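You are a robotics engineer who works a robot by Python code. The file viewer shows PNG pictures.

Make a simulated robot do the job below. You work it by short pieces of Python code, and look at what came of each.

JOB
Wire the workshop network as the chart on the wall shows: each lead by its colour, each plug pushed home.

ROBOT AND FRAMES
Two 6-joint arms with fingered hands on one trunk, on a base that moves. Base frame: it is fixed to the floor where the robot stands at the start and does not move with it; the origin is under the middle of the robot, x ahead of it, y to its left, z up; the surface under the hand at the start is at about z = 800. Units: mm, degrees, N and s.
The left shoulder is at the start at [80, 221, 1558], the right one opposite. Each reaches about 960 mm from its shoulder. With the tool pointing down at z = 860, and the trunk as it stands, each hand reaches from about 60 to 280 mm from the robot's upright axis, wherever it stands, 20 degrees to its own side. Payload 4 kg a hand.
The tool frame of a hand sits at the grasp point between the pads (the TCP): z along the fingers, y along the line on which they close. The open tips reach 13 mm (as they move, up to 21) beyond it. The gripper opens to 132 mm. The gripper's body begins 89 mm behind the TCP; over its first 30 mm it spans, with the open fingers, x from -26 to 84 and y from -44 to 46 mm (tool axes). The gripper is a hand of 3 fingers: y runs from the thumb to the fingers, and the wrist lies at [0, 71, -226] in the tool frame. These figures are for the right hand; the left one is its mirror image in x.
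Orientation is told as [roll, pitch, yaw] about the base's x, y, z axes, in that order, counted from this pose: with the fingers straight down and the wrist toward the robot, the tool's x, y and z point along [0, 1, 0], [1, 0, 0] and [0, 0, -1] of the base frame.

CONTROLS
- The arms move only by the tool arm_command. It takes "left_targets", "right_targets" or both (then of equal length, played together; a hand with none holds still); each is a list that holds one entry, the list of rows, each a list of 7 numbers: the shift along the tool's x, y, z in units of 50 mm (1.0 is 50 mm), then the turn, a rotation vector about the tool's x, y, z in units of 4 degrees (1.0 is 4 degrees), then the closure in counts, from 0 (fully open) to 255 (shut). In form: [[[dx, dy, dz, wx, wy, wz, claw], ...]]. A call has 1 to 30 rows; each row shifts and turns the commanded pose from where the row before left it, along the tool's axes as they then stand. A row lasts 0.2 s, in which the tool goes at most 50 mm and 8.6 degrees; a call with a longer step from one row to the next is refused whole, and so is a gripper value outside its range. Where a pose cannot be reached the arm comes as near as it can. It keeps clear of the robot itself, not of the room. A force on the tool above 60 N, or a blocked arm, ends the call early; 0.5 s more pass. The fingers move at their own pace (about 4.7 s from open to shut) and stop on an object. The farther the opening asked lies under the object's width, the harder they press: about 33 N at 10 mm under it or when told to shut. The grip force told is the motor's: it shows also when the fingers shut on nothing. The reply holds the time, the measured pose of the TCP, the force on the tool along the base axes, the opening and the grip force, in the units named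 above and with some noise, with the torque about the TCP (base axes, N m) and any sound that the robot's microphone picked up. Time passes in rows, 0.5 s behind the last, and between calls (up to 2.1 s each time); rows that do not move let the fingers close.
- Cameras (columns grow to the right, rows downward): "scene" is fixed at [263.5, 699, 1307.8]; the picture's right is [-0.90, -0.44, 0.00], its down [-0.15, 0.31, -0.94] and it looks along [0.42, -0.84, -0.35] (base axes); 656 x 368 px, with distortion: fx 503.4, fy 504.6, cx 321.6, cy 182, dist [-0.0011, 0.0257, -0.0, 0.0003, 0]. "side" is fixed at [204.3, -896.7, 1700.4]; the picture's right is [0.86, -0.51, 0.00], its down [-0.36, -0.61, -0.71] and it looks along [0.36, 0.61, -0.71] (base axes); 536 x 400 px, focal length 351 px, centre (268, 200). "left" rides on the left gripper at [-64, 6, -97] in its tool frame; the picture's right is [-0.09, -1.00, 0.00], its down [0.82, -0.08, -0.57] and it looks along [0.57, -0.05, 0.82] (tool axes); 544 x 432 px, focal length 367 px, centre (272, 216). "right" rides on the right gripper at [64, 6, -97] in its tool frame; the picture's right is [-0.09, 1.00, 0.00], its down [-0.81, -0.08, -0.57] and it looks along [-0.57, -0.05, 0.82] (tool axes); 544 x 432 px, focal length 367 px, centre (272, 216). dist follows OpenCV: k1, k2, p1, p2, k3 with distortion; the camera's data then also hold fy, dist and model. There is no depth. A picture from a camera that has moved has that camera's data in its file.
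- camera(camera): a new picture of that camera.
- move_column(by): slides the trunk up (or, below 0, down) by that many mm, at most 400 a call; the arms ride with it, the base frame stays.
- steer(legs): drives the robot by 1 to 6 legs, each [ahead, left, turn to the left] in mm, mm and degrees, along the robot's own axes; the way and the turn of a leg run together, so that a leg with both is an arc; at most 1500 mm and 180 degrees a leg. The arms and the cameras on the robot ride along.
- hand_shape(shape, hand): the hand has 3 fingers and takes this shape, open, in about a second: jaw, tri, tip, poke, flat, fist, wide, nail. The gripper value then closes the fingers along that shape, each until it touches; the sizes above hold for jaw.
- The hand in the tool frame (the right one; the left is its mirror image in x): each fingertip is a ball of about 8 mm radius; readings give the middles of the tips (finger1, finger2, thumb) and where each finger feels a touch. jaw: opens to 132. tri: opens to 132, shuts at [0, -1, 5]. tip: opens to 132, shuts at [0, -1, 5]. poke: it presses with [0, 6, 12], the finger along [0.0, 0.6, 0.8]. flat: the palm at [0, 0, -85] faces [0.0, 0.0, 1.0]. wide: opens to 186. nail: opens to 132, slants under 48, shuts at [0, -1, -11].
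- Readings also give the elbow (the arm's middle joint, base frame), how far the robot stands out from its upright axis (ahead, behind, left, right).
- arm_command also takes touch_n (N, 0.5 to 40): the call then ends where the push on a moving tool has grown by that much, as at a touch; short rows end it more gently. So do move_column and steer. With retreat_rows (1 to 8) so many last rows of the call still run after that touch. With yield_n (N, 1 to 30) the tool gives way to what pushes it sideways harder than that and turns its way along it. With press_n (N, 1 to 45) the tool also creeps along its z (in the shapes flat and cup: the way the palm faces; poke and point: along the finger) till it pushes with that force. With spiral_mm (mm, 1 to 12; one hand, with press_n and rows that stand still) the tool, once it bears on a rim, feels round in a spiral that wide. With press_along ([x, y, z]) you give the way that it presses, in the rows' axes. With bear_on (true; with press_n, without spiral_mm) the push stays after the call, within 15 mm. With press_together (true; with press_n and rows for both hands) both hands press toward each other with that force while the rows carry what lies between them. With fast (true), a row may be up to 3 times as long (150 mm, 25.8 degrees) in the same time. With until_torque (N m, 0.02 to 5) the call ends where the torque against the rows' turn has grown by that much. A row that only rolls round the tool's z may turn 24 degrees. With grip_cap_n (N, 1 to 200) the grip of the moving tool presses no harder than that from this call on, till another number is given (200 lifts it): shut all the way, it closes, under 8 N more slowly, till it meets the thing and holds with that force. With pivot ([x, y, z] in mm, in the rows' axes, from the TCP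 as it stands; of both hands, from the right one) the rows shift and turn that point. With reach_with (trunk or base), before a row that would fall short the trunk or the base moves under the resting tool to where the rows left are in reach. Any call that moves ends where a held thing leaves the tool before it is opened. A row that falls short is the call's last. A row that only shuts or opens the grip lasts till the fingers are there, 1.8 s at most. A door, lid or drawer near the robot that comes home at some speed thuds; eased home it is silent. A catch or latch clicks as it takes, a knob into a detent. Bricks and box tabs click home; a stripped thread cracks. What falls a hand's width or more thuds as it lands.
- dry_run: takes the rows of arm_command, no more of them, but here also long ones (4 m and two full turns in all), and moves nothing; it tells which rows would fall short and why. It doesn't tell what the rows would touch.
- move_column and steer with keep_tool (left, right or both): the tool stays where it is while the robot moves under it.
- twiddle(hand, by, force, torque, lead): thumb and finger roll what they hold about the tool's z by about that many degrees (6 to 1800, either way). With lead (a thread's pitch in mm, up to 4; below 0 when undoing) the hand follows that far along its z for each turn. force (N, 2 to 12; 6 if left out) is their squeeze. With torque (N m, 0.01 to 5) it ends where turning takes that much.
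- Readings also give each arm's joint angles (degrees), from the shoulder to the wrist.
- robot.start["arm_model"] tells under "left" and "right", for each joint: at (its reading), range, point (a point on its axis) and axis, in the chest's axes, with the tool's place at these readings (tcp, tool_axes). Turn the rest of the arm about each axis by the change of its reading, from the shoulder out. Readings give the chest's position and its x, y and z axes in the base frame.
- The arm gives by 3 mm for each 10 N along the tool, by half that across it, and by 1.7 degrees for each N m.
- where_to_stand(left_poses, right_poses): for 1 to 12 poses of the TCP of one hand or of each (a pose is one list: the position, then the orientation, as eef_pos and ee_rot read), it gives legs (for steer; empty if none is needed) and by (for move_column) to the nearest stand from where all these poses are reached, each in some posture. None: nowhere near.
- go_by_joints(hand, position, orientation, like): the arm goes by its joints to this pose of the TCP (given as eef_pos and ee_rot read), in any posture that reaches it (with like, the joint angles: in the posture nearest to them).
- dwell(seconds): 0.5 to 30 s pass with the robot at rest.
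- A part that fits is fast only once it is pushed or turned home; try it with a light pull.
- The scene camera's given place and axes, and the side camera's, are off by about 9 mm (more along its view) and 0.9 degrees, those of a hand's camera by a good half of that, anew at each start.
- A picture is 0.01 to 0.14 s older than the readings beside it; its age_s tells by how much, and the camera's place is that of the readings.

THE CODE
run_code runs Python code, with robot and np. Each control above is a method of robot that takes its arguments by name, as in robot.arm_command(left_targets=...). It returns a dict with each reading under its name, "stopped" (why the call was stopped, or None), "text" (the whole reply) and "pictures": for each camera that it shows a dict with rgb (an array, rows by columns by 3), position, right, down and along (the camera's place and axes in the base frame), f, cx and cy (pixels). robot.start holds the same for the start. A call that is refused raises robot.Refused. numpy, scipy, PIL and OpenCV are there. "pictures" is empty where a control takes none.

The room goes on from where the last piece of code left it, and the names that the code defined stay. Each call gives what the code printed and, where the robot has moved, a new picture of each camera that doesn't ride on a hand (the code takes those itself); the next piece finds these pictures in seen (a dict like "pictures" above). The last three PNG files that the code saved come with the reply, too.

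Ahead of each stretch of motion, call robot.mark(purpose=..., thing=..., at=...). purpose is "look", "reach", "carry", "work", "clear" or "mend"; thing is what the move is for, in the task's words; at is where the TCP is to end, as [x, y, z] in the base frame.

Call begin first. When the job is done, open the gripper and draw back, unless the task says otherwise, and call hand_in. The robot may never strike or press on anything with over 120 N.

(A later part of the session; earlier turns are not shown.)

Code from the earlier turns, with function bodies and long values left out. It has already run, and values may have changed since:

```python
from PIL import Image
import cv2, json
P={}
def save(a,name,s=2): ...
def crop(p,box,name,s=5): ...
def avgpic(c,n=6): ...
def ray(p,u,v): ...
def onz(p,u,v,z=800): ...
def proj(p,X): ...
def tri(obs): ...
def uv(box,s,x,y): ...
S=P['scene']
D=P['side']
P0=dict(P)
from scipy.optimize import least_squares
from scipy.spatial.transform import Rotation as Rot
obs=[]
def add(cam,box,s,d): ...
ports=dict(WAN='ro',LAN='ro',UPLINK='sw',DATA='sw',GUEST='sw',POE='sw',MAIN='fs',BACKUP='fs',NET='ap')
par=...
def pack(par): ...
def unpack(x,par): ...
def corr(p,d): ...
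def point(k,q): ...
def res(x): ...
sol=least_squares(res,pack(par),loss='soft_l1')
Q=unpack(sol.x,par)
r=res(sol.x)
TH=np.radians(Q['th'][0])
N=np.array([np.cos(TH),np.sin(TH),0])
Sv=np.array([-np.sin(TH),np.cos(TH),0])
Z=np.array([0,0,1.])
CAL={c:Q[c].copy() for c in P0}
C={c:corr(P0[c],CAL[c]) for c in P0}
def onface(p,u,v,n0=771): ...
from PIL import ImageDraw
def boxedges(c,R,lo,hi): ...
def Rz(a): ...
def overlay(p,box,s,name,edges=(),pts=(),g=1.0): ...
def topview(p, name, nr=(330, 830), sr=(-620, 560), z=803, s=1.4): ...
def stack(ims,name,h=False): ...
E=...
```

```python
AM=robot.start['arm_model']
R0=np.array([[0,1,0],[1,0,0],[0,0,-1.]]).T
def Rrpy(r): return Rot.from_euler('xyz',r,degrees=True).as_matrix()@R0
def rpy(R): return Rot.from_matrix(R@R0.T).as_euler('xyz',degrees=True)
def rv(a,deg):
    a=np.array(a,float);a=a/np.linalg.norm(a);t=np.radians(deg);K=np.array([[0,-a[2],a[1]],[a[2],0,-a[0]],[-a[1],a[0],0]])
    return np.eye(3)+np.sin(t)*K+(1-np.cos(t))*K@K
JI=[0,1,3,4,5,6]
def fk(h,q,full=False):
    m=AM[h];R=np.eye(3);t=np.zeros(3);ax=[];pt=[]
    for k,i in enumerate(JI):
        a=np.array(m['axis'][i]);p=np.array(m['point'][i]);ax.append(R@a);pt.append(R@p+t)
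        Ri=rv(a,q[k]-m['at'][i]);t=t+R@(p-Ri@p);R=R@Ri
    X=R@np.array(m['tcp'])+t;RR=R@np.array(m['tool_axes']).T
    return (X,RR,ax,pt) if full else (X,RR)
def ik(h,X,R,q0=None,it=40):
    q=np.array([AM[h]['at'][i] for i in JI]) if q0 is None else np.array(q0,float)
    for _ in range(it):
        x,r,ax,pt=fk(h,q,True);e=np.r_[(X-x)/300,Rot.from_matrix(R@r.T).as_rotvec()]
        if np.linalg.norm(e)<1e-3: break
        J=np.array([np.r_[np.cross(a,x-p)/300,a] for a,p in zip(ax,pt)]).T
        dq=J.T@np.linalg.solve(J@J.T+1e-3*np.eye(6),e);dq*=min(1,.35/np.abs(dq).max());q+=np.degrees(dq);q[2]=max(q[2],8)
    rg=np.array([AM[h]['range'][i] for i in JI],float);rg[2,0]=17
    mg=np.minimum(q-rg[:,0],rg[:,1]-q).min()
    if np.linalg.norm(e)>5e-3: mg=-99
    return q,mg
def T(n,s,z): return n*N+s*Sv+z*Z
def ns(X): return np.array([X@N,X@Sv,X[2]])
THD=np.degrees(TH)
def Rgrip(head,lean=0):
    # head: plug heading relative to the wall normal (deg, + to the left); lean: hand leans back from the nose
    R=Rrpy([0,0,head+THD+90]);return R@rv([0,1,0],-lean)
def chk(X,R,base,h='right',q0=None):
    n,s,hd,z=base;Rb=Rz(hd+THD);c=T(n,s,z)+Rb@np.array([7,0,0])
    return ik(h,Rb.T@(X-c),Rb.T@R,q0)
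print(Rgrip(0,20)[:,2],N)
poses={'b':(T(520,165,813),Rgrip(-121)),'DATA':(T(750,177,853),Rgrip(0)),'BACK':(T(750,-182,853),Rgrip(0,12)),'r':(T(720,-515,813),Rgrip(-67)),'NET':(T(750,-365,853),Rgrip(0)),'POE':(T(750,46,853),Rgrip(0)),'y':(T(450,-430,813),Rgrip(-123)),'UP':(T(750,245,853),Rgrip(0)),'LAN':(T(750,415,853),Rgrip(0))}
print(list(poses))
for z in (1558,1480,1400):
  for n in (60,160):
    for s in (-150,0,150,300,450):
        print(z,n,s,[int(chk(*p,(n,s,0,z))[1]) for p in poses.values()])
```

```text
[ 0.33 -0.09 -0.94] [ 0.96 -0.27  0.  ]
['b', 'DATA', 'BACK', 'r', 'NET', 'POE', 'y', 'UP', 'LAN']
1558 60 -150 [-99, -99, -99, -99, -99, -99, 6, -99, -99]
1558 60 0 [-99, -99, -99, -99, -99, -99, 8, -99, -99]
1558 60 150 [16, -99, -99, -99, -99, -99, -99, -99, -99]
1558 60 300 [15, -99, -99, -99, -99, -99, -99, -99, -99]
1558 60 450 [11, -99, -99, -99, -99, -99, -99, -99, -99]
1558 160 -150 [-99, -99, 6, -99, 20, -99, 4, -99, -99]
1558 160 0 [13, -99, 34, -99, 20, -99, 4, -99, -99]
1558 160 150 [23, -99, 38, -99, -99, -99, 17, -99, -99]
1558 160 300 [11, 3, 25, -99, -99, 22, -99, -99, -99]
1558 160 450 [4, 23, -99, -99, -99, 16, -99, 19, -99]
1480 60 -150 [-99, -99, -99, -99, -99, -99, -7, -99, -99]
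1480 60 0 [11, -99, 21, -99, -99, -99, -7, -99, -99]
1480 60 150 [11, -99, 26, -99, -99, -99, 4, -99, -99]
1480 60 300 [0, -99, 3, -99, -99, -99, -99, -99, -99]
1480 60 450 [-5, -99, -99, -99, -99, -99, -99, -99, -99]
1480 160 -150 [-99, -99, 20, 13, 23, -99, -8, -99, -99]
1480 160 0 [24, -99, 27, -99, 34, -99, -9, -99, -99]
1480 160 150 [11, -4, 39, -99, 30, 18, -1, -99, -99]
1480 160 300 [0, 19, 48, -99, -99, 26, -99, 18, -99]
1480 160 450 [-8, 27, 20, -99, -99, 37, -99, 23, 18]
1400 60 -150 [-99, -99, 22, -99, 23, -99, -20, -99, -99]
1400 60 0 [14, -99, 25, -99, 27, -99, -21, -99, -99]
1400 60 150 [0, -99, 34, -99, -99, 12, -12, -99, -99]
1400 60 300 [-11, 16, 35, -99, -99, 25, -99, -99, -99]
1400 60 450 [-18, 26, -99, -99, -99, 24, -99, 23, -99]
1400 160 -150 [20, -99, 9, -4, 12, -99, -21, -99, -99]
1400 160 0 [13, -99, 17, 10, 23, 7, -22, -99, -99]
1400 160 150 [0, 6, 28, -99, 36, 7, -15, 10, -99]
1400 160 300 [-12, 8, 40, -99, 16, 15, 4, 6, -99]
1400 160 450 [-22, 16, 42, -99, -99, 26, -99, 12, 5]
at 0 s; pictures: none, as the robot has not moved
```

```python
import time
def chks(X,R,sh,q0=None):
    c=T(*sh)-np.array([74.5,-219.6,0]);return ik('right',X-c,R,q0)
for k,p in poses.items(): print(k,chks(*p,(300,0,1480)))
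t=time.time()
print(list(poses))
for z in (1558,1500):
  for n in (240,300,350):
    for s in (-400,-250,-100,0,100,200,300):
        print(z,n,s,[int(chks(*p,(n,s,z))[1]) for p in poses.values()])
print(time.time()-t)
for n,(u,v,z) in dict(a=(160,275,250),b=(187,352,250),c=(80,400,250),col=(108,362,250),col2=(88,297,250)).items(): print(n,onz(C['side'],u,v,z),onz(C['side'],u,v,300))
crop(np.clip((P['side']['rgb']/255)**0.5*255,0,255),(0,0,536,400),'a.png',2.5)
crop(np.clip((P['scene']['rgb']/255)**0.5*255,0,255),(0,0,656,368),'b.png',2)
```

```text
b (array([  -9.29,  -10.42,   95.49,   33.86, -107.31,   59.56]), np.float64(7.686549330726422))
DATA (array([ -13.46,   21.97,   62.61,  -35.32, -103.86,  -63.89]), np.float64(11.1437426825389))
BACK (array([ 30.94,   5.69,  84.15, -37.64, -71.05, -94.62]), np.float64(43.948701479808776))
r (array([ 60.74,  53.08,   8.  , -34.56, -78.42, -55.88]), -99)
NET (array([  48.72,   26.89,   54.92,  -37.26,  -62.88, -111.51]), np.float64(37.92427674691286))
POE (array([  0.87,  13.21,  75.23, -38.9 , -98.26, -77.87]), np.float64(16.73780249069698))
y (array([  81.55,   24.27,   52.29,  -22.14, -110.31,  -34.46]), np.float64(4.686785161738072))
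UP (array([ -19.69,   29.58,   50.53,  -32.62, -103.61,  -56.02]), np.float64(11.386946905146957))
LAN (array([-31.81,  54.66,   8.  , -24.45, -92.91, -36.87]), -99)
['b', 'DATA', 'BACK', 'r', 'NET', 'POE', 'y', 'UP', 'LAN']
1558 240 -400 [-99, -99, -99, -99, 16, -99, 5, -99, -99]
1558 240 -250 [-99, -99, 31, -99, 21, -99, 3, -99, -99]
1558 240 -100 [26, -99, 38, -99, -99, -99, 12, -99, -99]
1558 240 0 [17, -99, 34, -99, -99, 15, -99, -99, -99]
1558 240 100 [10, 8, 20, -99, -99, 22, -99, -99, -99]
1558 240 200 [5, 21, -99, -99, -99, 19, -99, 15, -99]
1558 240 300 [4, 21, -99, -99, -99, -99, -99, 22, -99]
1558 300 -400 [-99, -99, 26, 8, 29, -99, 6, -99, -99]
1558 300 -250 [21, -99, 32, -99, 40, -99, 4, -99, -99]
1558 300 -100 [27, -99, 45, -99, 30, 25, 10, -99, -99]
1558 300 0 [19, 20, 49, -99, -1, 28, -99, -99, -99]
1558 300 100 [10, 27, 40, -99, -99, 35, -99, 25, -99]
1558 300 200 [4, 32, 20, -99, -99, 41, -99, 28, 6]
1558 300 300 [3, 40, -99, -99, -99, 32, -99, 35, 25]
1558 350 -400 [-99, -99, 21, 14, 25, -99, 7, -99, -99]
1558 350 -250 [32, -99, 29, 4, 38, -99, 6, -99, -99]
1558 350 -100 [30, 10, 44, -99, 44, 19, 11, -99, -99]
1558 350 0 [21, 19, 54, -99, 28, 24, 5, 20, -99]
1558 350 100 [12, 22, 51, -99, -99, 32, -99, 19, -99]
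1558 350 200 [5, 30, 35, -99, -99, 42, -99, 24, 19]
1558 350 300 [3, 39, -99, -99, -99, 46, -99, 33, 20]
1500 240 -400 [-99, -99, 24, 2, 25, -99, -4, -99, -99]
1500 240 -250 [30, -99, 28, -99, 35, -99, -6, -99, -99]
1500 240 -100 [16, -99, 39, -99, 28, 22, 0, -99, -99]
1500 240 0 [8, 17, 47, -99, -99, 24, 12, -99, -99]
1500 240 100 [0, 23, 40, -99, -99, 30, -99, 22, -99]
1500 240 200 [-4, 28, 21, -99, -99, 38, -99, 24, -2]
1500 240 300 [-6, 35, -99, -99, -99, 30, -99, 30, 22]
1500 300 -400 [-99, -99, 17, 6, 20, -99, -2, -99, -99]
1500 300 -250 [31, -99, 24, 14, 31, 6, -5, -99, -99]
1500 300 -100 [18, 16, 37, -99, 45, 14, 0, -99, -99]
1500 300 0 [10, 14, 46, -99, 32, 19, 9, 15, -99]
1500 300 100 [1, 17, 55, -99, -99, 26, -99, 14, -99]
1500 300 200 [-4, 24, 40, -99, -99, 35, -99, 19, 14]
1500 300 300 [-7, 32, 7, -99, -99, 44, -99, 26, 15]
1500 350 -400 [-99, -99, 12, 3, 17, -99, -1, -99, -99]
1500 350 -250 [33, -99, 21, 14, 30, 10, -3, -99, -99]
1500 350 -100 [22, 9, 36, -99, 44, 10, 1, 10, -99]
1500 350 0 [13, 9, 46, -99, 45, 16, 8, 8, -99]
1500 350 100 [3, 14, 55, -99, 21, 24, -99, 10, 12]
1500 350 200 [-3, 22, 50, -99, -99, 34, -99, 16, 8]
1500 350 300 [-6, 31, 28, -99, -99, 43, -99, 25, 12]
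2.8248369693756104
a [228.88 174.99 250.  ] [228.14 137.87 300.  ]
b [ 205.77 -236.39  250.  ] [ 205.82 -259.31  300.  ]
c [-202.47 -198.63  250.  ] [-188.33 -222.86  300.  ]
col [ -80.74 -111.74  250.  ] [ -70.8  -138.96  300.  ]
col2 [-92.83 230.59 250.  ] [-82.46 191.55 300.  ]
at 0 s; pictures: a.png, b.png
```

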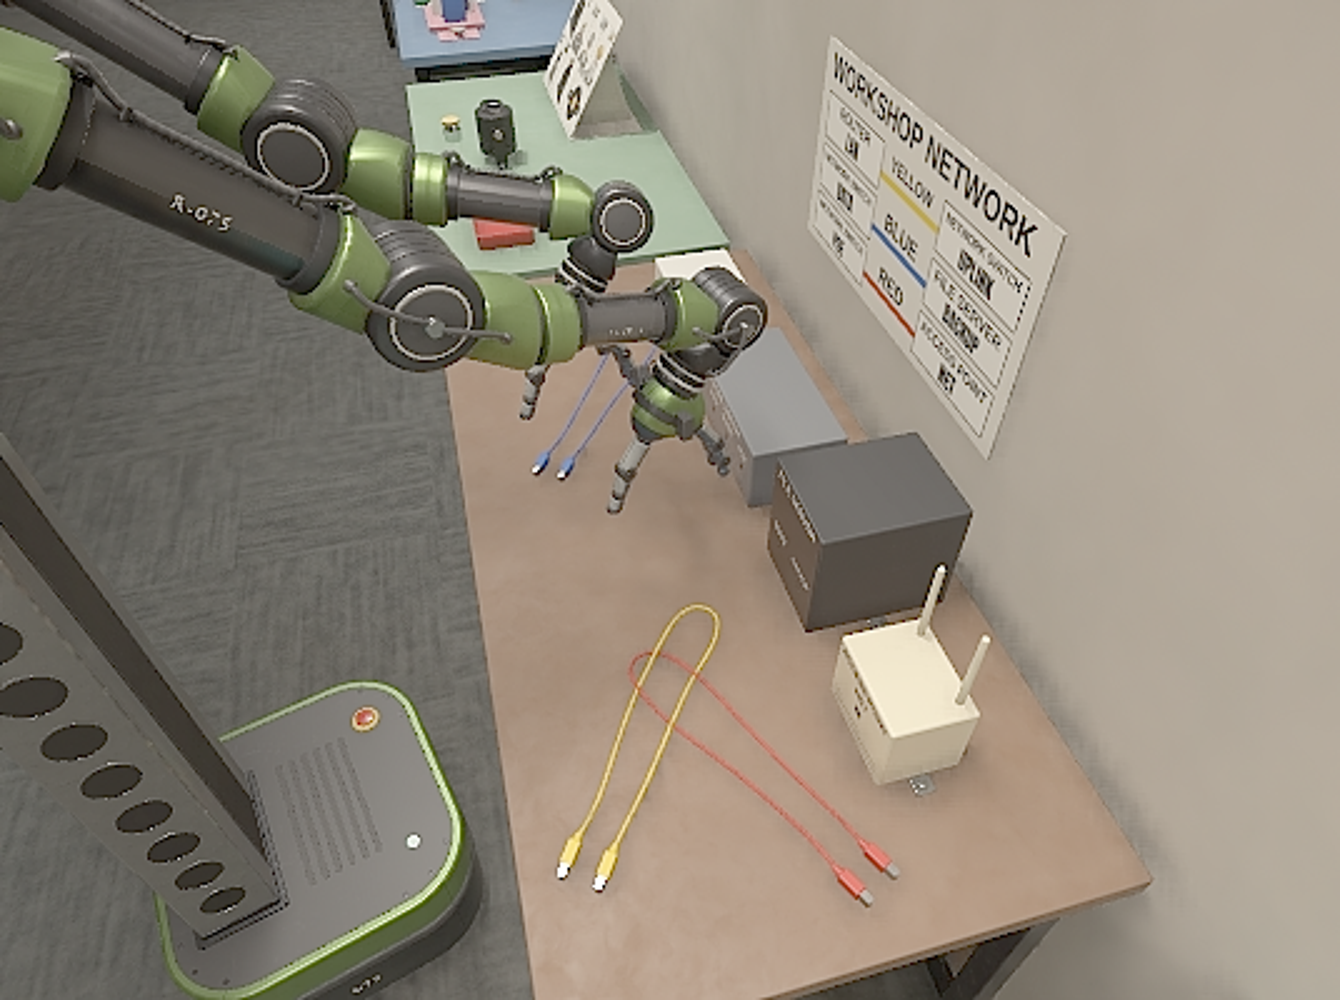

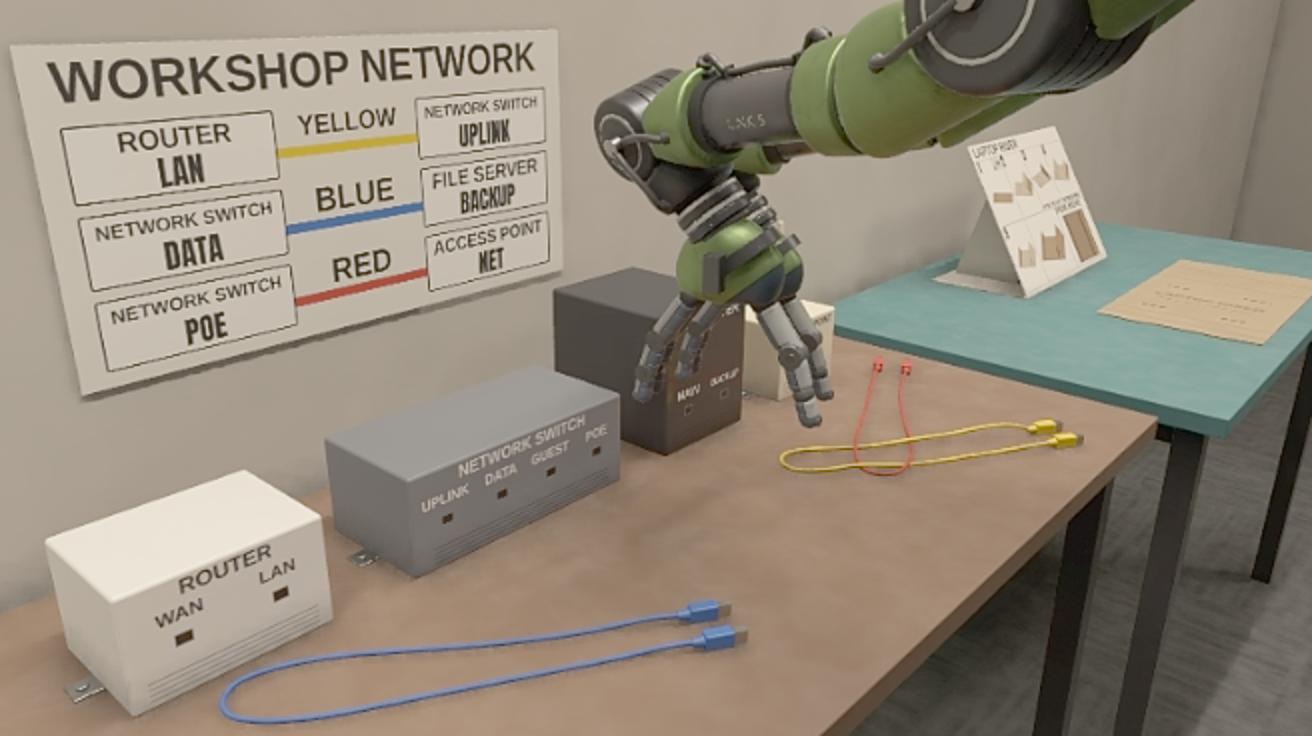

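```python
print('table back corner',ns(onz(C['side'],1150/2.5,880/2.5)),'left end',ns(onz(C['side'],740/2.5,250/2.5)))
print('sign',ns(onz(C['side'],570/2.5,135/2.5)),ns(onz(C['side'],545/2.5,72/2.5)))
ST=dict(robot.start)
def upd(r,show=True,h='right'):
    for k,v in r.items():
        if k!='pictures': ST[k]=v
    if show:
        X,R=pose(h);ax=-R[:,0];F=np.array(ST[h+'_contact_force'])
        print('t',ST['time'],'stop',r['stopped'],'| nsz',ns(X),'head %.1f'%(np.degrees(np.arctan2(ax@Sv,ax@N))),'rpy',ST[h+'_ee_rot'],'F(nsz)',ns(F),'w',ST[h+'_width'],'g',ST[h+'_gripper_force'])
        known=('time','left_','right_eef','right_ee_','right_contact','right_wrist','right_width','right_gripper_force','right_shape','right_fingertips','right_joint','right_elbow','trunk travel','robot x','stands out','chest')
        ex=[l for l in r['text'].split('\n') if not l.startswith(known)]
        if ex: print('   ',' | '.join(ex))
    return r
def pose(h='right'): return np.array(ST[h+'_eef_pos'],float),Rrpy(ST[h+'_ee_rot'])
def claw(w): return float(np.clip(255*(1-w/132),0,255))
def torows(X,R,ps,cl):
    rows=[]
    for i,(x,r) in enumerate(ps):
        rows.append([*map(float,R.T@(x-X)/50),*map(float,np.degrees(Rot.from_matrix(R.T@r).as_rotvec())/4),float(cl[i] if np.ndim(cl) else cl)]);X,R=x,r
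    return rows
def path(X,R,way,v=40,w=7.5,rnd=1.0,ease=True,n=None):
    # dense polyline in units of rows, corners rounded, eased ends; way: (X,R[,v])
    xs=[X];qs=[Rot.from_matrix(R).as_quat()];dt=.05
    for wp in way:
        x,r=wp[:2];vv=wp[2] if len(wp)>2 else v
        d=Rot.from_matrix(R.T@r).as_rotvec();k=max(1,int(np.ceil(max(np.linalg.norm(x-X)/vv,np.degrees(np.linalg.norm(d))/w)/dt)))
        for i in range(1,k+1):
            xs.append(X+(x-X)*i/k);q=Rot.from_matrix(R@Rot.from_rotvec(d*i/k).as_matrix()).as_quat();qs.append(q if q@qs[-1]>0 else -q)
        X,R=x,r
    A=np.c_[np.array(xs),np.array(qs)];m=int(2*rnd/dt)
    if m>1:
        A=np.r_[[A[0]]*(m-1),A,[A[-1]]*(m-1)];A=np.array([np.convolve(A[:,j],np.ones(m)/m,'valid') for j in range(7)]).T
    n=n or max(1,int(np.ceil((len(A)-1)*dt)))
    tt=np.linspace(0,len(A)-1,n+1)[1:];B=np.array([np.interp(tt,np.arange(len(A)),A[:,j]) for j in range(7)]).T
    return [(b[:3],Rot.from_quat(b[3:]).as_matrix()) for b in B]
def tochest(X,R):
    A=np.array(ST['chest axes']).T;return A.T@(X-np.array(ST['chest position'])),A.T@R
def margins(ps,h='right',shift=np.zeros(3)):
    q=[ST[h+'_joint angles'][i] for i in JI];o=[]
    for x,r in ps:
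        q,m=ik(h,*tochest(x-shift,r),q);o.append(int(round(m)))
    return o,q
# stand 1
base_now=np.array([*ST['robot x, y, heading'][:2],0]);sh_now=np.array(ST['chest position'])+np.array([74.5,-219.6,0])
shift=T(335,10,0)-sh_now*[1,1,0];print('shift',shift,ns(shift))
xl,rl=fk('left',[0,36,66,0,-110,0]);A=np.array(ST['chest axes']).T;XL=A@xl+ST['chest position'];RL=A@rl
print('left park',XL,rpy(RL),ns(XL+shift))
b1=np.array([*Q['b1'],0])
for z in (880,900,930):
    ps=path(*pose(),[(b1+z*Z-shift,Rgrip(-121))]);print(z,margins(ps))
pl=path(*pose('left'),[(XL,RL)]);print(margins(pl,'left'))
pr=path(*pose(),[(b1+890*Z-shift,Rgrip(-121))],n=len(pl))
print(robot.dry_run(left_targets=[torows(*pose('left'),pl,0)],right_targets=[torows(*pose(),pr,0)])['text'])
```

```text
table back corner [ 992.01 -597.48  800.  ] left end [989.52 699.79 800.  ]
sign [ 762.76 1344.93  800.  ] [ 773.64 1785.46  800.  ]
shift [245.56 140.8    0.  ] [199.18 201.13   0.  ]
left park [ 733.17  221.19 1082.26] [  0.   -31.99  -0.01] [ 846.94  609.62 1082.26]
880 ([-1, -5, -8, -8, -7, -5, -2, 3, 7, 8], array([  -7.04,  -13.93,   96.94,   32.65, -106.65,   56.39]))
900 ([-1, -6, -9, -10, -9, -7, -4, 0, 4, 6], array([  -7.04,  -14.55,  100.85,   33.24, -109.42,   58.27]))
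930 ([-1, -6, -10, -11, -11, -10, -7, -3, 0, 1], array([  -7.04,  -15.15,  106.39,   34.32, -113.52,   61.22]))
([1, -2, -4, -5, -4, -4, -2, 0, 2, 4, 5], array([   0.  ,   35.99,   66.02,   -0.01, -110.01,   -0.  ]))
left hand would fall short: row 2, 3, 4, 5, 6 (row 2: joint 5 at its end (1 is at the shoulder); short by 27.0 mm and 3.0 degrees; another posture of the arm reaches the last pose; with reach_with the robot looks for a place from which the rows are in reach)
right hand would fall short: row 1, 2, 3, 4, 5, 6, 7, 8, 9, 10, 11 (row 1: joint 5 at its end (1 is at the shoulder); short by 7.0 mm and 1.0 degrees; another posture of the arm reaches the last pose; with reach_with the robot looks for a place from which the rows are in reach)
left fingertips at the last pose, as now bent (base frame): [[796.0, 211.0, 1119.0], [796.0, 235.0, 1119.0], [670.0, 223.0, 1041.0]]
right fingertips at the last pose, as now bent (base frame): [[368.0, -179.0, 887.0], [351.0, -196.0, 887.0], [257.0, -79.0, 888.0]]
at 0 s; pictures: scene, side
```

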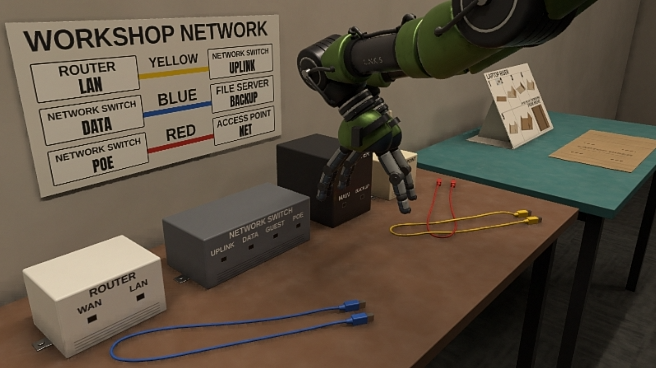

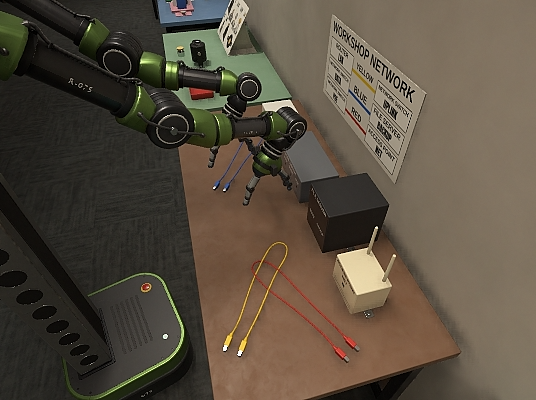

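```python
robot.mark(purpose='reach',thing='blue lead, first plug',at=[556,6,890])
r=upd(robot.hand_shape(shape='tip',hand='right'));print(r['text'])
p=avgpic('right',2);crop(p,(0,0,544,432),'a.png',2)
```

```text
t 0.9 stop None | nsz [637.72 -53.97 941.8 ] head -74.6 rpy [0.1, 0.1, 0.0] F(nsz) [0.45 0.64 0.4 ] w 132.0 g 0.1
time: 0.9
left_eef_pos: [564.6, -54.6, 985.2]
left_ee_rot: [0.1, 0.1, -0.1]
left_contact_force: [0.0, -0.5, -0.3]
left_wrist_torque: [0.01, -0.04, 0.02]
left_width: 131.9
left_gripper_force: 0.2
left_shape: jaw
left_fingertips: [[-12.5, 73.8, 5.1], [11.4, 74.9, 5.0], [-0.5, -75.3, 4.4]]
left_joint angles: [-26.5, 44.0, 0.0, 35.2, 18.3, -114.9, 28.9]
left_elbow: [337.7, 93.7, 1315.1]
right_eef_pos: [600.3, -221.9, 941.8]
right_ee_rot: [0.1, 0.1, 0.0]
right_contact_force: [0.6, 0.5, 0.4]
right_wrist_torque: [-0.01, 0.02, 0.01]
right_width: 132.0
right_gripper_force: 0.1
right_shape: tip
right_fingertips: [[12.0, 74.6, 5.7], [-11.7, 73.9, 5.2], [0.3, -74.9, 3.8]]
right_joint angles: [0.0, 38.8, 0.0, 37.2, 0.0, -116.0, -0.1]
right_elbow: [347.5, -221.2, 1288.0]
trunk travel left (down, up): [-811.0, 29.0]
robot x, y, heading: [-2.0, -2.6, 0.1]
stands out: [726.0, 290.0, 316.0, 294.0]
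chest position: [5.4, -0.9, 1558.0]
chest axes: [[1.0, 0.0, -0.0035], [0.0, 1.0, 0.0008], [0.0035, -0.0008, 1.0]]
at 1 s; pictures: scene, side, a.png
```

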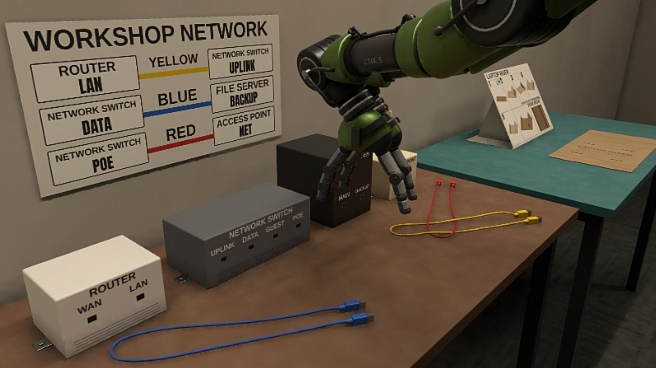

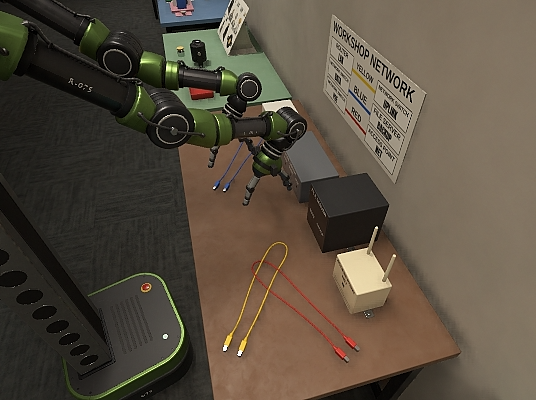

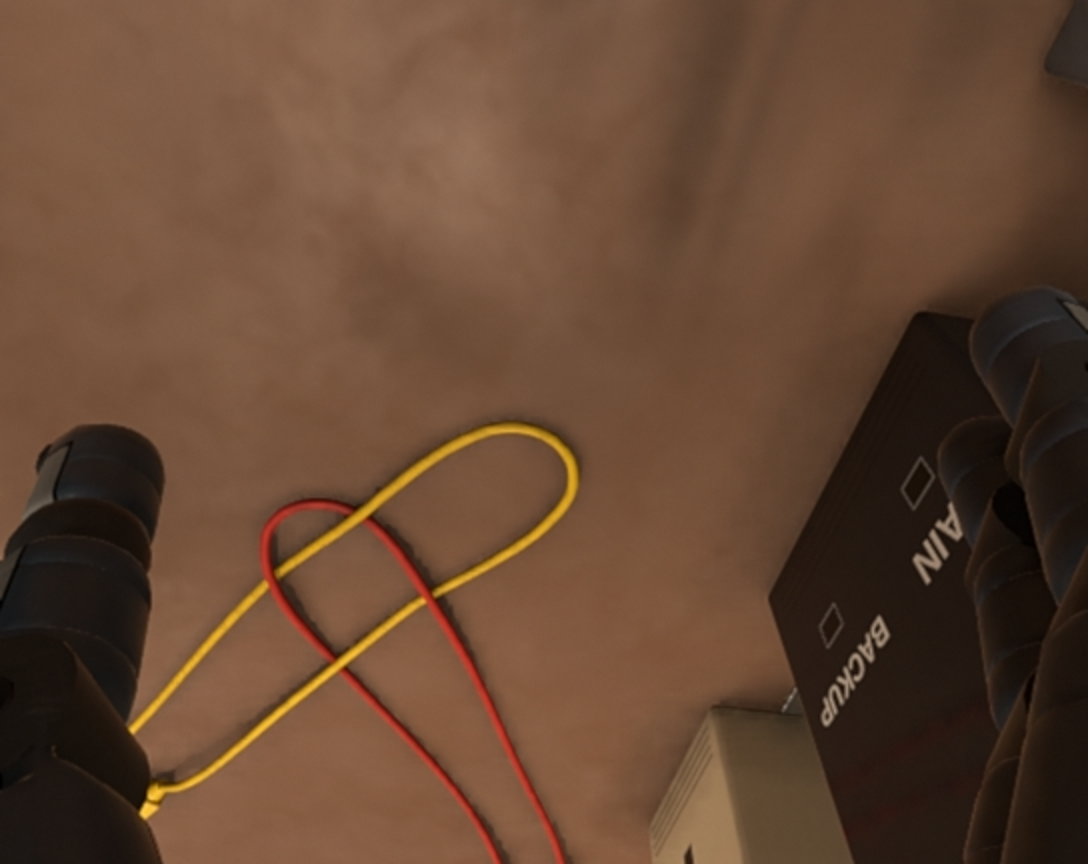

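```python
def qnow(h): return np.array([ST[h+'_joint angles'][i] for i in JI])
def jpath(h,q1,n,end=None):
    q0=qnow(h);A=np.array(ST['chest axes']).T;c=np.array(ST['chest position']);X0,R0_=pose(h)
    x,r=fk(h,q0);dx=X0-(A@x+c);dr=Rot.from_matrix(R0_@(A@r).T).as_rotvec();ps=[]
    for i in range(1,n+1):
        t=i/n;u=0.5*t+0.5*t*t*(3-2*t);x,r=fk(h,q0+(q1-q0)*u)
        ps.append((A@x+c+dx*(1-u),Rot.from_matrix(Rot.from_rotvec(dr*(1-u)).as_matrix()@A@r).as_matrix()))
    return ps
ql=np.array([0,28,62,0,-110,0.])
qr,m=ik('right',*tochest(b1+875*Z-shift,Rgrip(-121)),qnow('right'));print(qr,m)
pl=jpath('left',ql,13);pr=jpath('right',qr,13)
print(ns(pl[-1][0]+shift),[int(p[0][2]) for p in pr])
rl=torows(*pose('left'),pl,0);rr=torows(*pose(),pr,claw(38))
d=robot.dry_run(left_targets=[rl],right_targets=[rr]);print(d['text'])
if 'fall short' not in d['text'] or 'no row' in d['text']:
    r=upd(robot.arm_command(left_targets=[rl],right_targets=[rr]));print(r['text'],pr[-1][0])
```

```text
[  -7.09  -13.76   95.93   32.5  -105.92   55.9 ] 9.080997693427975
[759.3  585.31 970.71] [931, 918, 905, 892, 880, 870, 863, 860, 859, 861, 865, 870, 875]
every row is in reach
left fingertips at the last pose, as now bent (base frame): [[712.0, 210.0, 994.0], [711.0, 234.0, 993.0], [571.0, 222.0, 943.0]]
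right fingertips at the last pose, as now bent (base frame): [[369.0, -179.0, 872.0], [351.0, -195.0, 872.0], [257.0, -79.0, 872.0]]
t 4.7 stop None | nsz [331.9 -44.7 878.3] head -120.8 rpy [0.0, 0.1, -46.2] F(nsz) [0.14 0.25 0.2 ] w 37.4 g 0.0
    left joints allow a turn about the tool's z of: [170.0, -170.0] | right joints allow a turn about the tool's z of: [100.0, -20.0]
time: 4.7
left_eef_pos: [640.0, 222.9, 973.5]
left_ee_rot: [-0.1, -19.9, 0.0]
left_contact_force: [0.4, -0.2, -0.4]
left_wrist_torque: [-0.02, -0.01, 0.0]
left_width: 131.9
left_gripper_force: 0.1
left_shape: jaw
left_fingertips: [[-12.5, 73.8, 5.1], [11.4, 74.9, 5.0], [-0.5, -75.3, 4.4]]
left_joint angles: [0.2, 27.3, 0.0, 63.7, 0.0, -111.0, -0.2]
left_elbow: [284.9, 220.0, 1244.7]
right_eef_pos: [308.0, -131.5, 878.3]
right_ee_rot: [0.0, 0.1, -46.2]
right_contact_force: [0.2, 0.2, 0.2]
right_wrist_torque: [0.0, 0.01, 0.03]
right_width: 37.4
right_gripper_force: 0.0
right_shape: tip
right_fingertips: [[11.8, 26.9, 5.0], [-12.1, 26.8, 4.7], [0.9, -27.8, 4.9]]
right_joint angles: [-7.7, -14.3, 0.0, 96.9, 32.7, -106.1, 56.5]
right_elbow: [24.8, -229.1, 1185.7]
left joints allow a turn about the tool's z of: [170.0, -170.0]
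right joints allow a turn about the tool's z of: [100.0, -20.0]
trunk travel left (down, up): [-811.0, 29.0]
robot x, y, heading: [-2.0, -2.6, 0.1]
stands out: [724.0, 290.0, 293.0, 301.0]
chest position: [2.8, -0.0, 1558.1]
chest axes: [[1.0, 0.0, -0.002], [0.0, 1.0, -0.0001], [0.002, 0.0001, 1.0]] [ 310.47 -134.56  875.09]
at 5 s; pictures: scene, side
```

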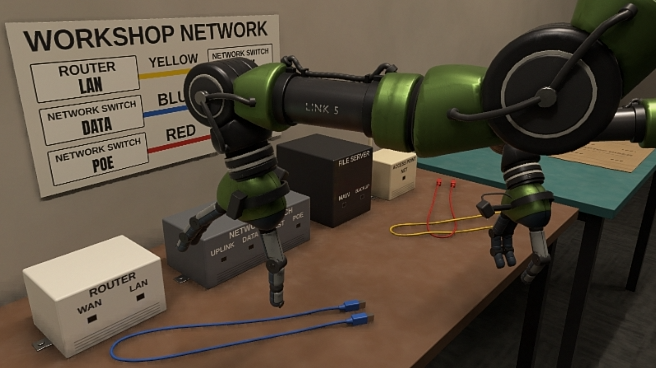

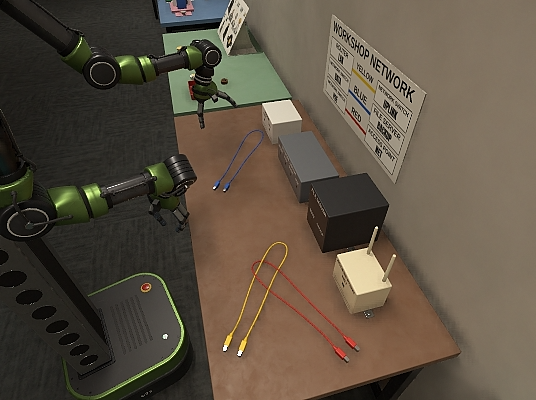

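```python
S1=avgpic('scene',8);D1=avgpic('side',8)
crop(S1,(365,145,425,205),'b.png',12)
dd=b1-pose()[0]
r=upd(robot.steer(legs=[[float(dd[0]),float(dd[1]),0]]));print(ST['robot x, y, heading'])
HP=[]
def look(n=3):
    p=avgpic('right',n);p['X'],p['R']=pose();p['tips']=np.array(ST['right_fingertips']);HP.append(p);return p
p=look();crop(p,(0,0,544,432),'a.png',2)
X,R=pose();print(R.T@(p['position']-X),R.T@p['right'],R.T@p['along'])
print(robot.camera(camera='right').keys())
```

```text
t 7.6 stop None | nsz [531.52 153.85 878.  ] head -120.7 rpy [-0.1, -0.1, -46.1] F(nsz) [-0.62 -1.52  0.5 ] w 37.4 g 0.1
[247.4, 135.3, 0.1]
[ 62.91   7.02 -95.8 ] [-0.09  1.    0.  ] [-0.57 -0.06  0.82]
dict_keys(['stopped', 'text', 'taken', 'pictures'])
at 8 s; pictures: scene, side, b.png, a.png
```

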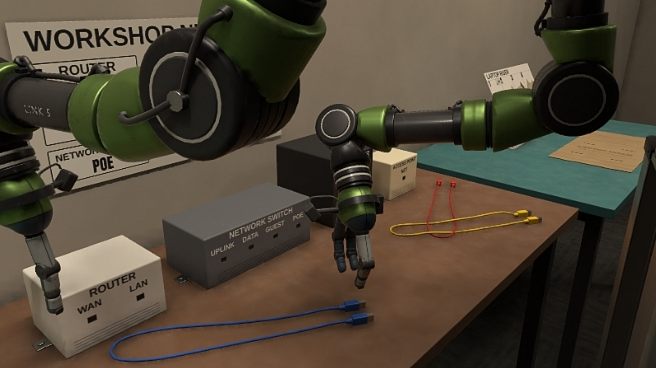

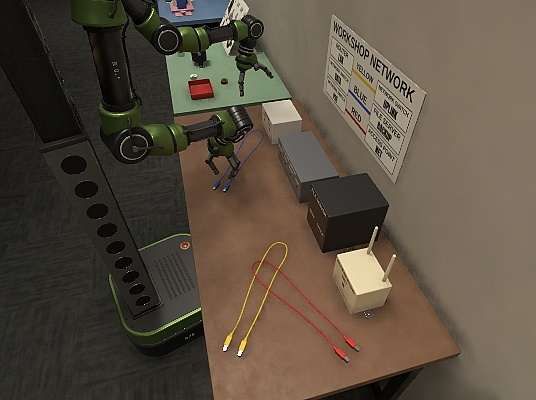

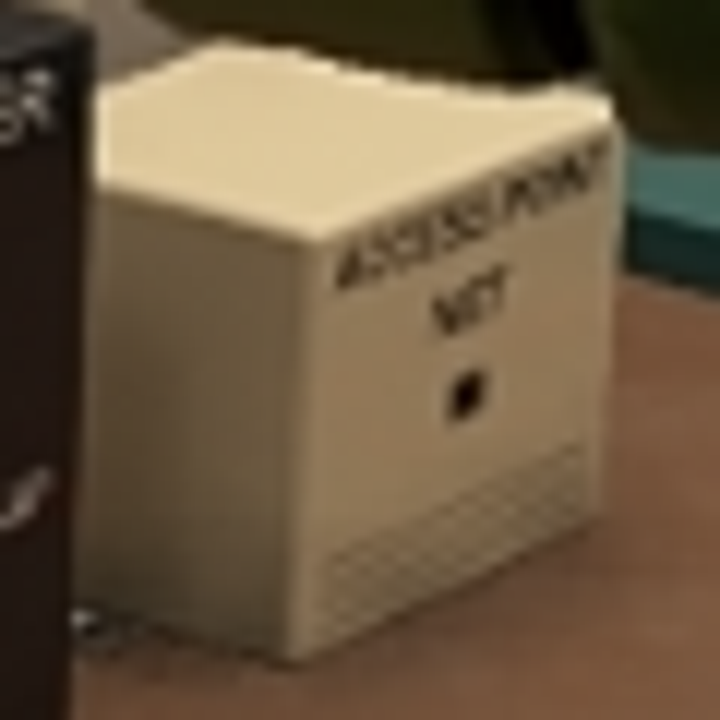

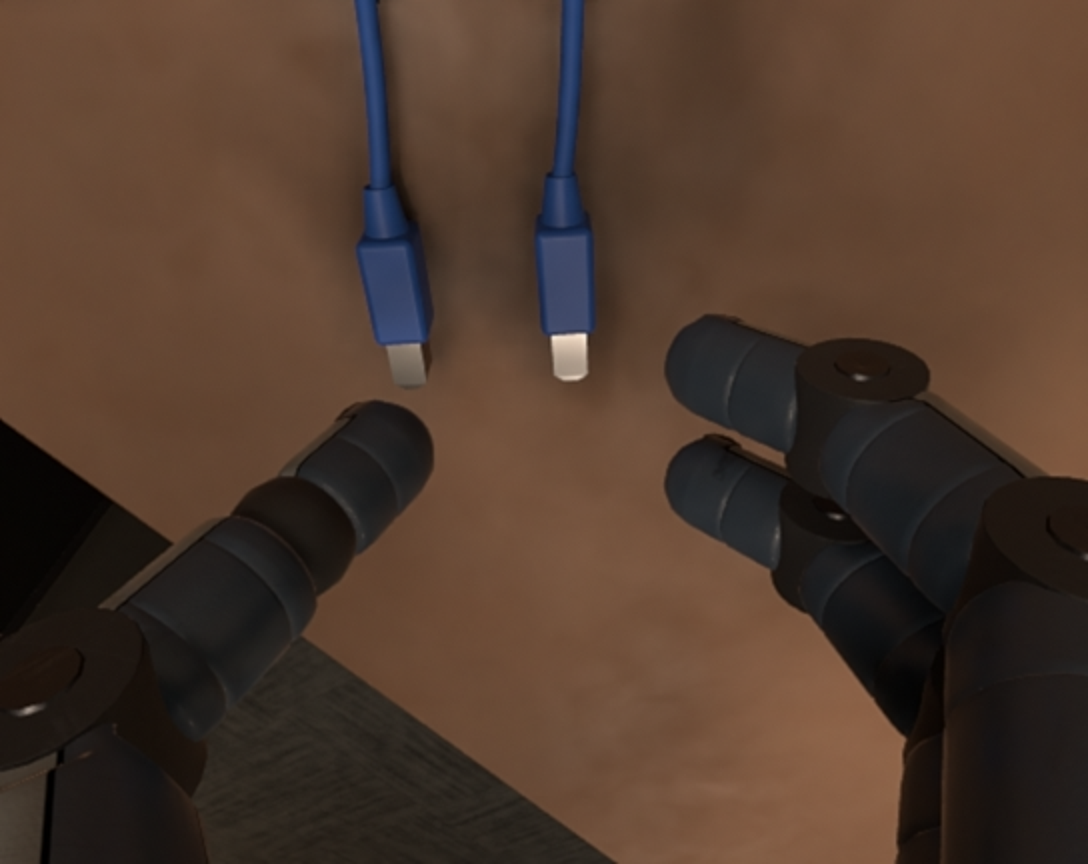

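```python
X0,R00=np.array(robot.start['right_eef_pos']),Rrpy(robot.start['right_ee_rot'])
q=P0['right'];print(R00.T@(q['position']-X0),np.round(R00.T@q['right'],4).tolist(),np.round(R00.T@q['down'],4).tolist(),np.round(R00.T@q['along'],4).tolist())
for i in range(4):
    q=robot.camera(camera='right')['pictures']['right'];print(q['position'],q['along'].tolist())
p0=dict(P0['right']);p0['X'],p0['R'],p0['tips']=X0,R00,np.array(robot.start['right_fingertips'])
CP=np.array([64.3,5.7,-97.2]);CM=R00.T@np.array([p0['right'],p0['down'],p0['along']]).T;U,_,Vt=np.linalg.svd(CM);CM=U@Vt
def intool(p,d=np.zeros(6)):
    q=dict(p);q['position']=CP;q['right'],q['down'],q['along']=CM.T;return corr(q,d)
def circ(c,o,r=8,n=36):
    d=c-o;L=np.linalg.norm(d);d/=L;a=np.cross(d,[0,1,0]);a/=np.linalg.norm(a);b=np.cross(d,a);rr=r*L/np.sqrt(L*L-r*r)
    ps=[c+rr*(a*np.cos(t)+b*np.sin(t)) for t in np.linspace(0,2*np.pi,n)];return list(zip(ps[:-1],ps[1:]))
for pp,nm,box,s in ((p0,'a.png',(0,120,544,300),3.5),(HP[0],'b.png',(150,70,410,290),6)):
    t=intool(pp);overlay(t,box,s,nm,sum([circ(c,CP) for c in pp['tips']],[]),pp['tips'],g=.6)
```

```text
[ 64.5    5.13 -97.51] [-0.0913, 0.9958, -0.0009] [-0.8156, -0.0753, -0.5737] [-0.5714, -0.0516, 0.819]
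[603.5  45.5 973.7] [-0.4502, -0.3583, -0.8179]
[603.5  45.5 973.7] [-0.4502, -0.3583, -0.8179]
[603.5  45.5 973.7] [-0.4502, -0.3583, -0.8179]
[603.5  45.5 973.7] [-0.4502, -0.3583, -0.8179]
at 8 s; pictures: a.png, b.png
```

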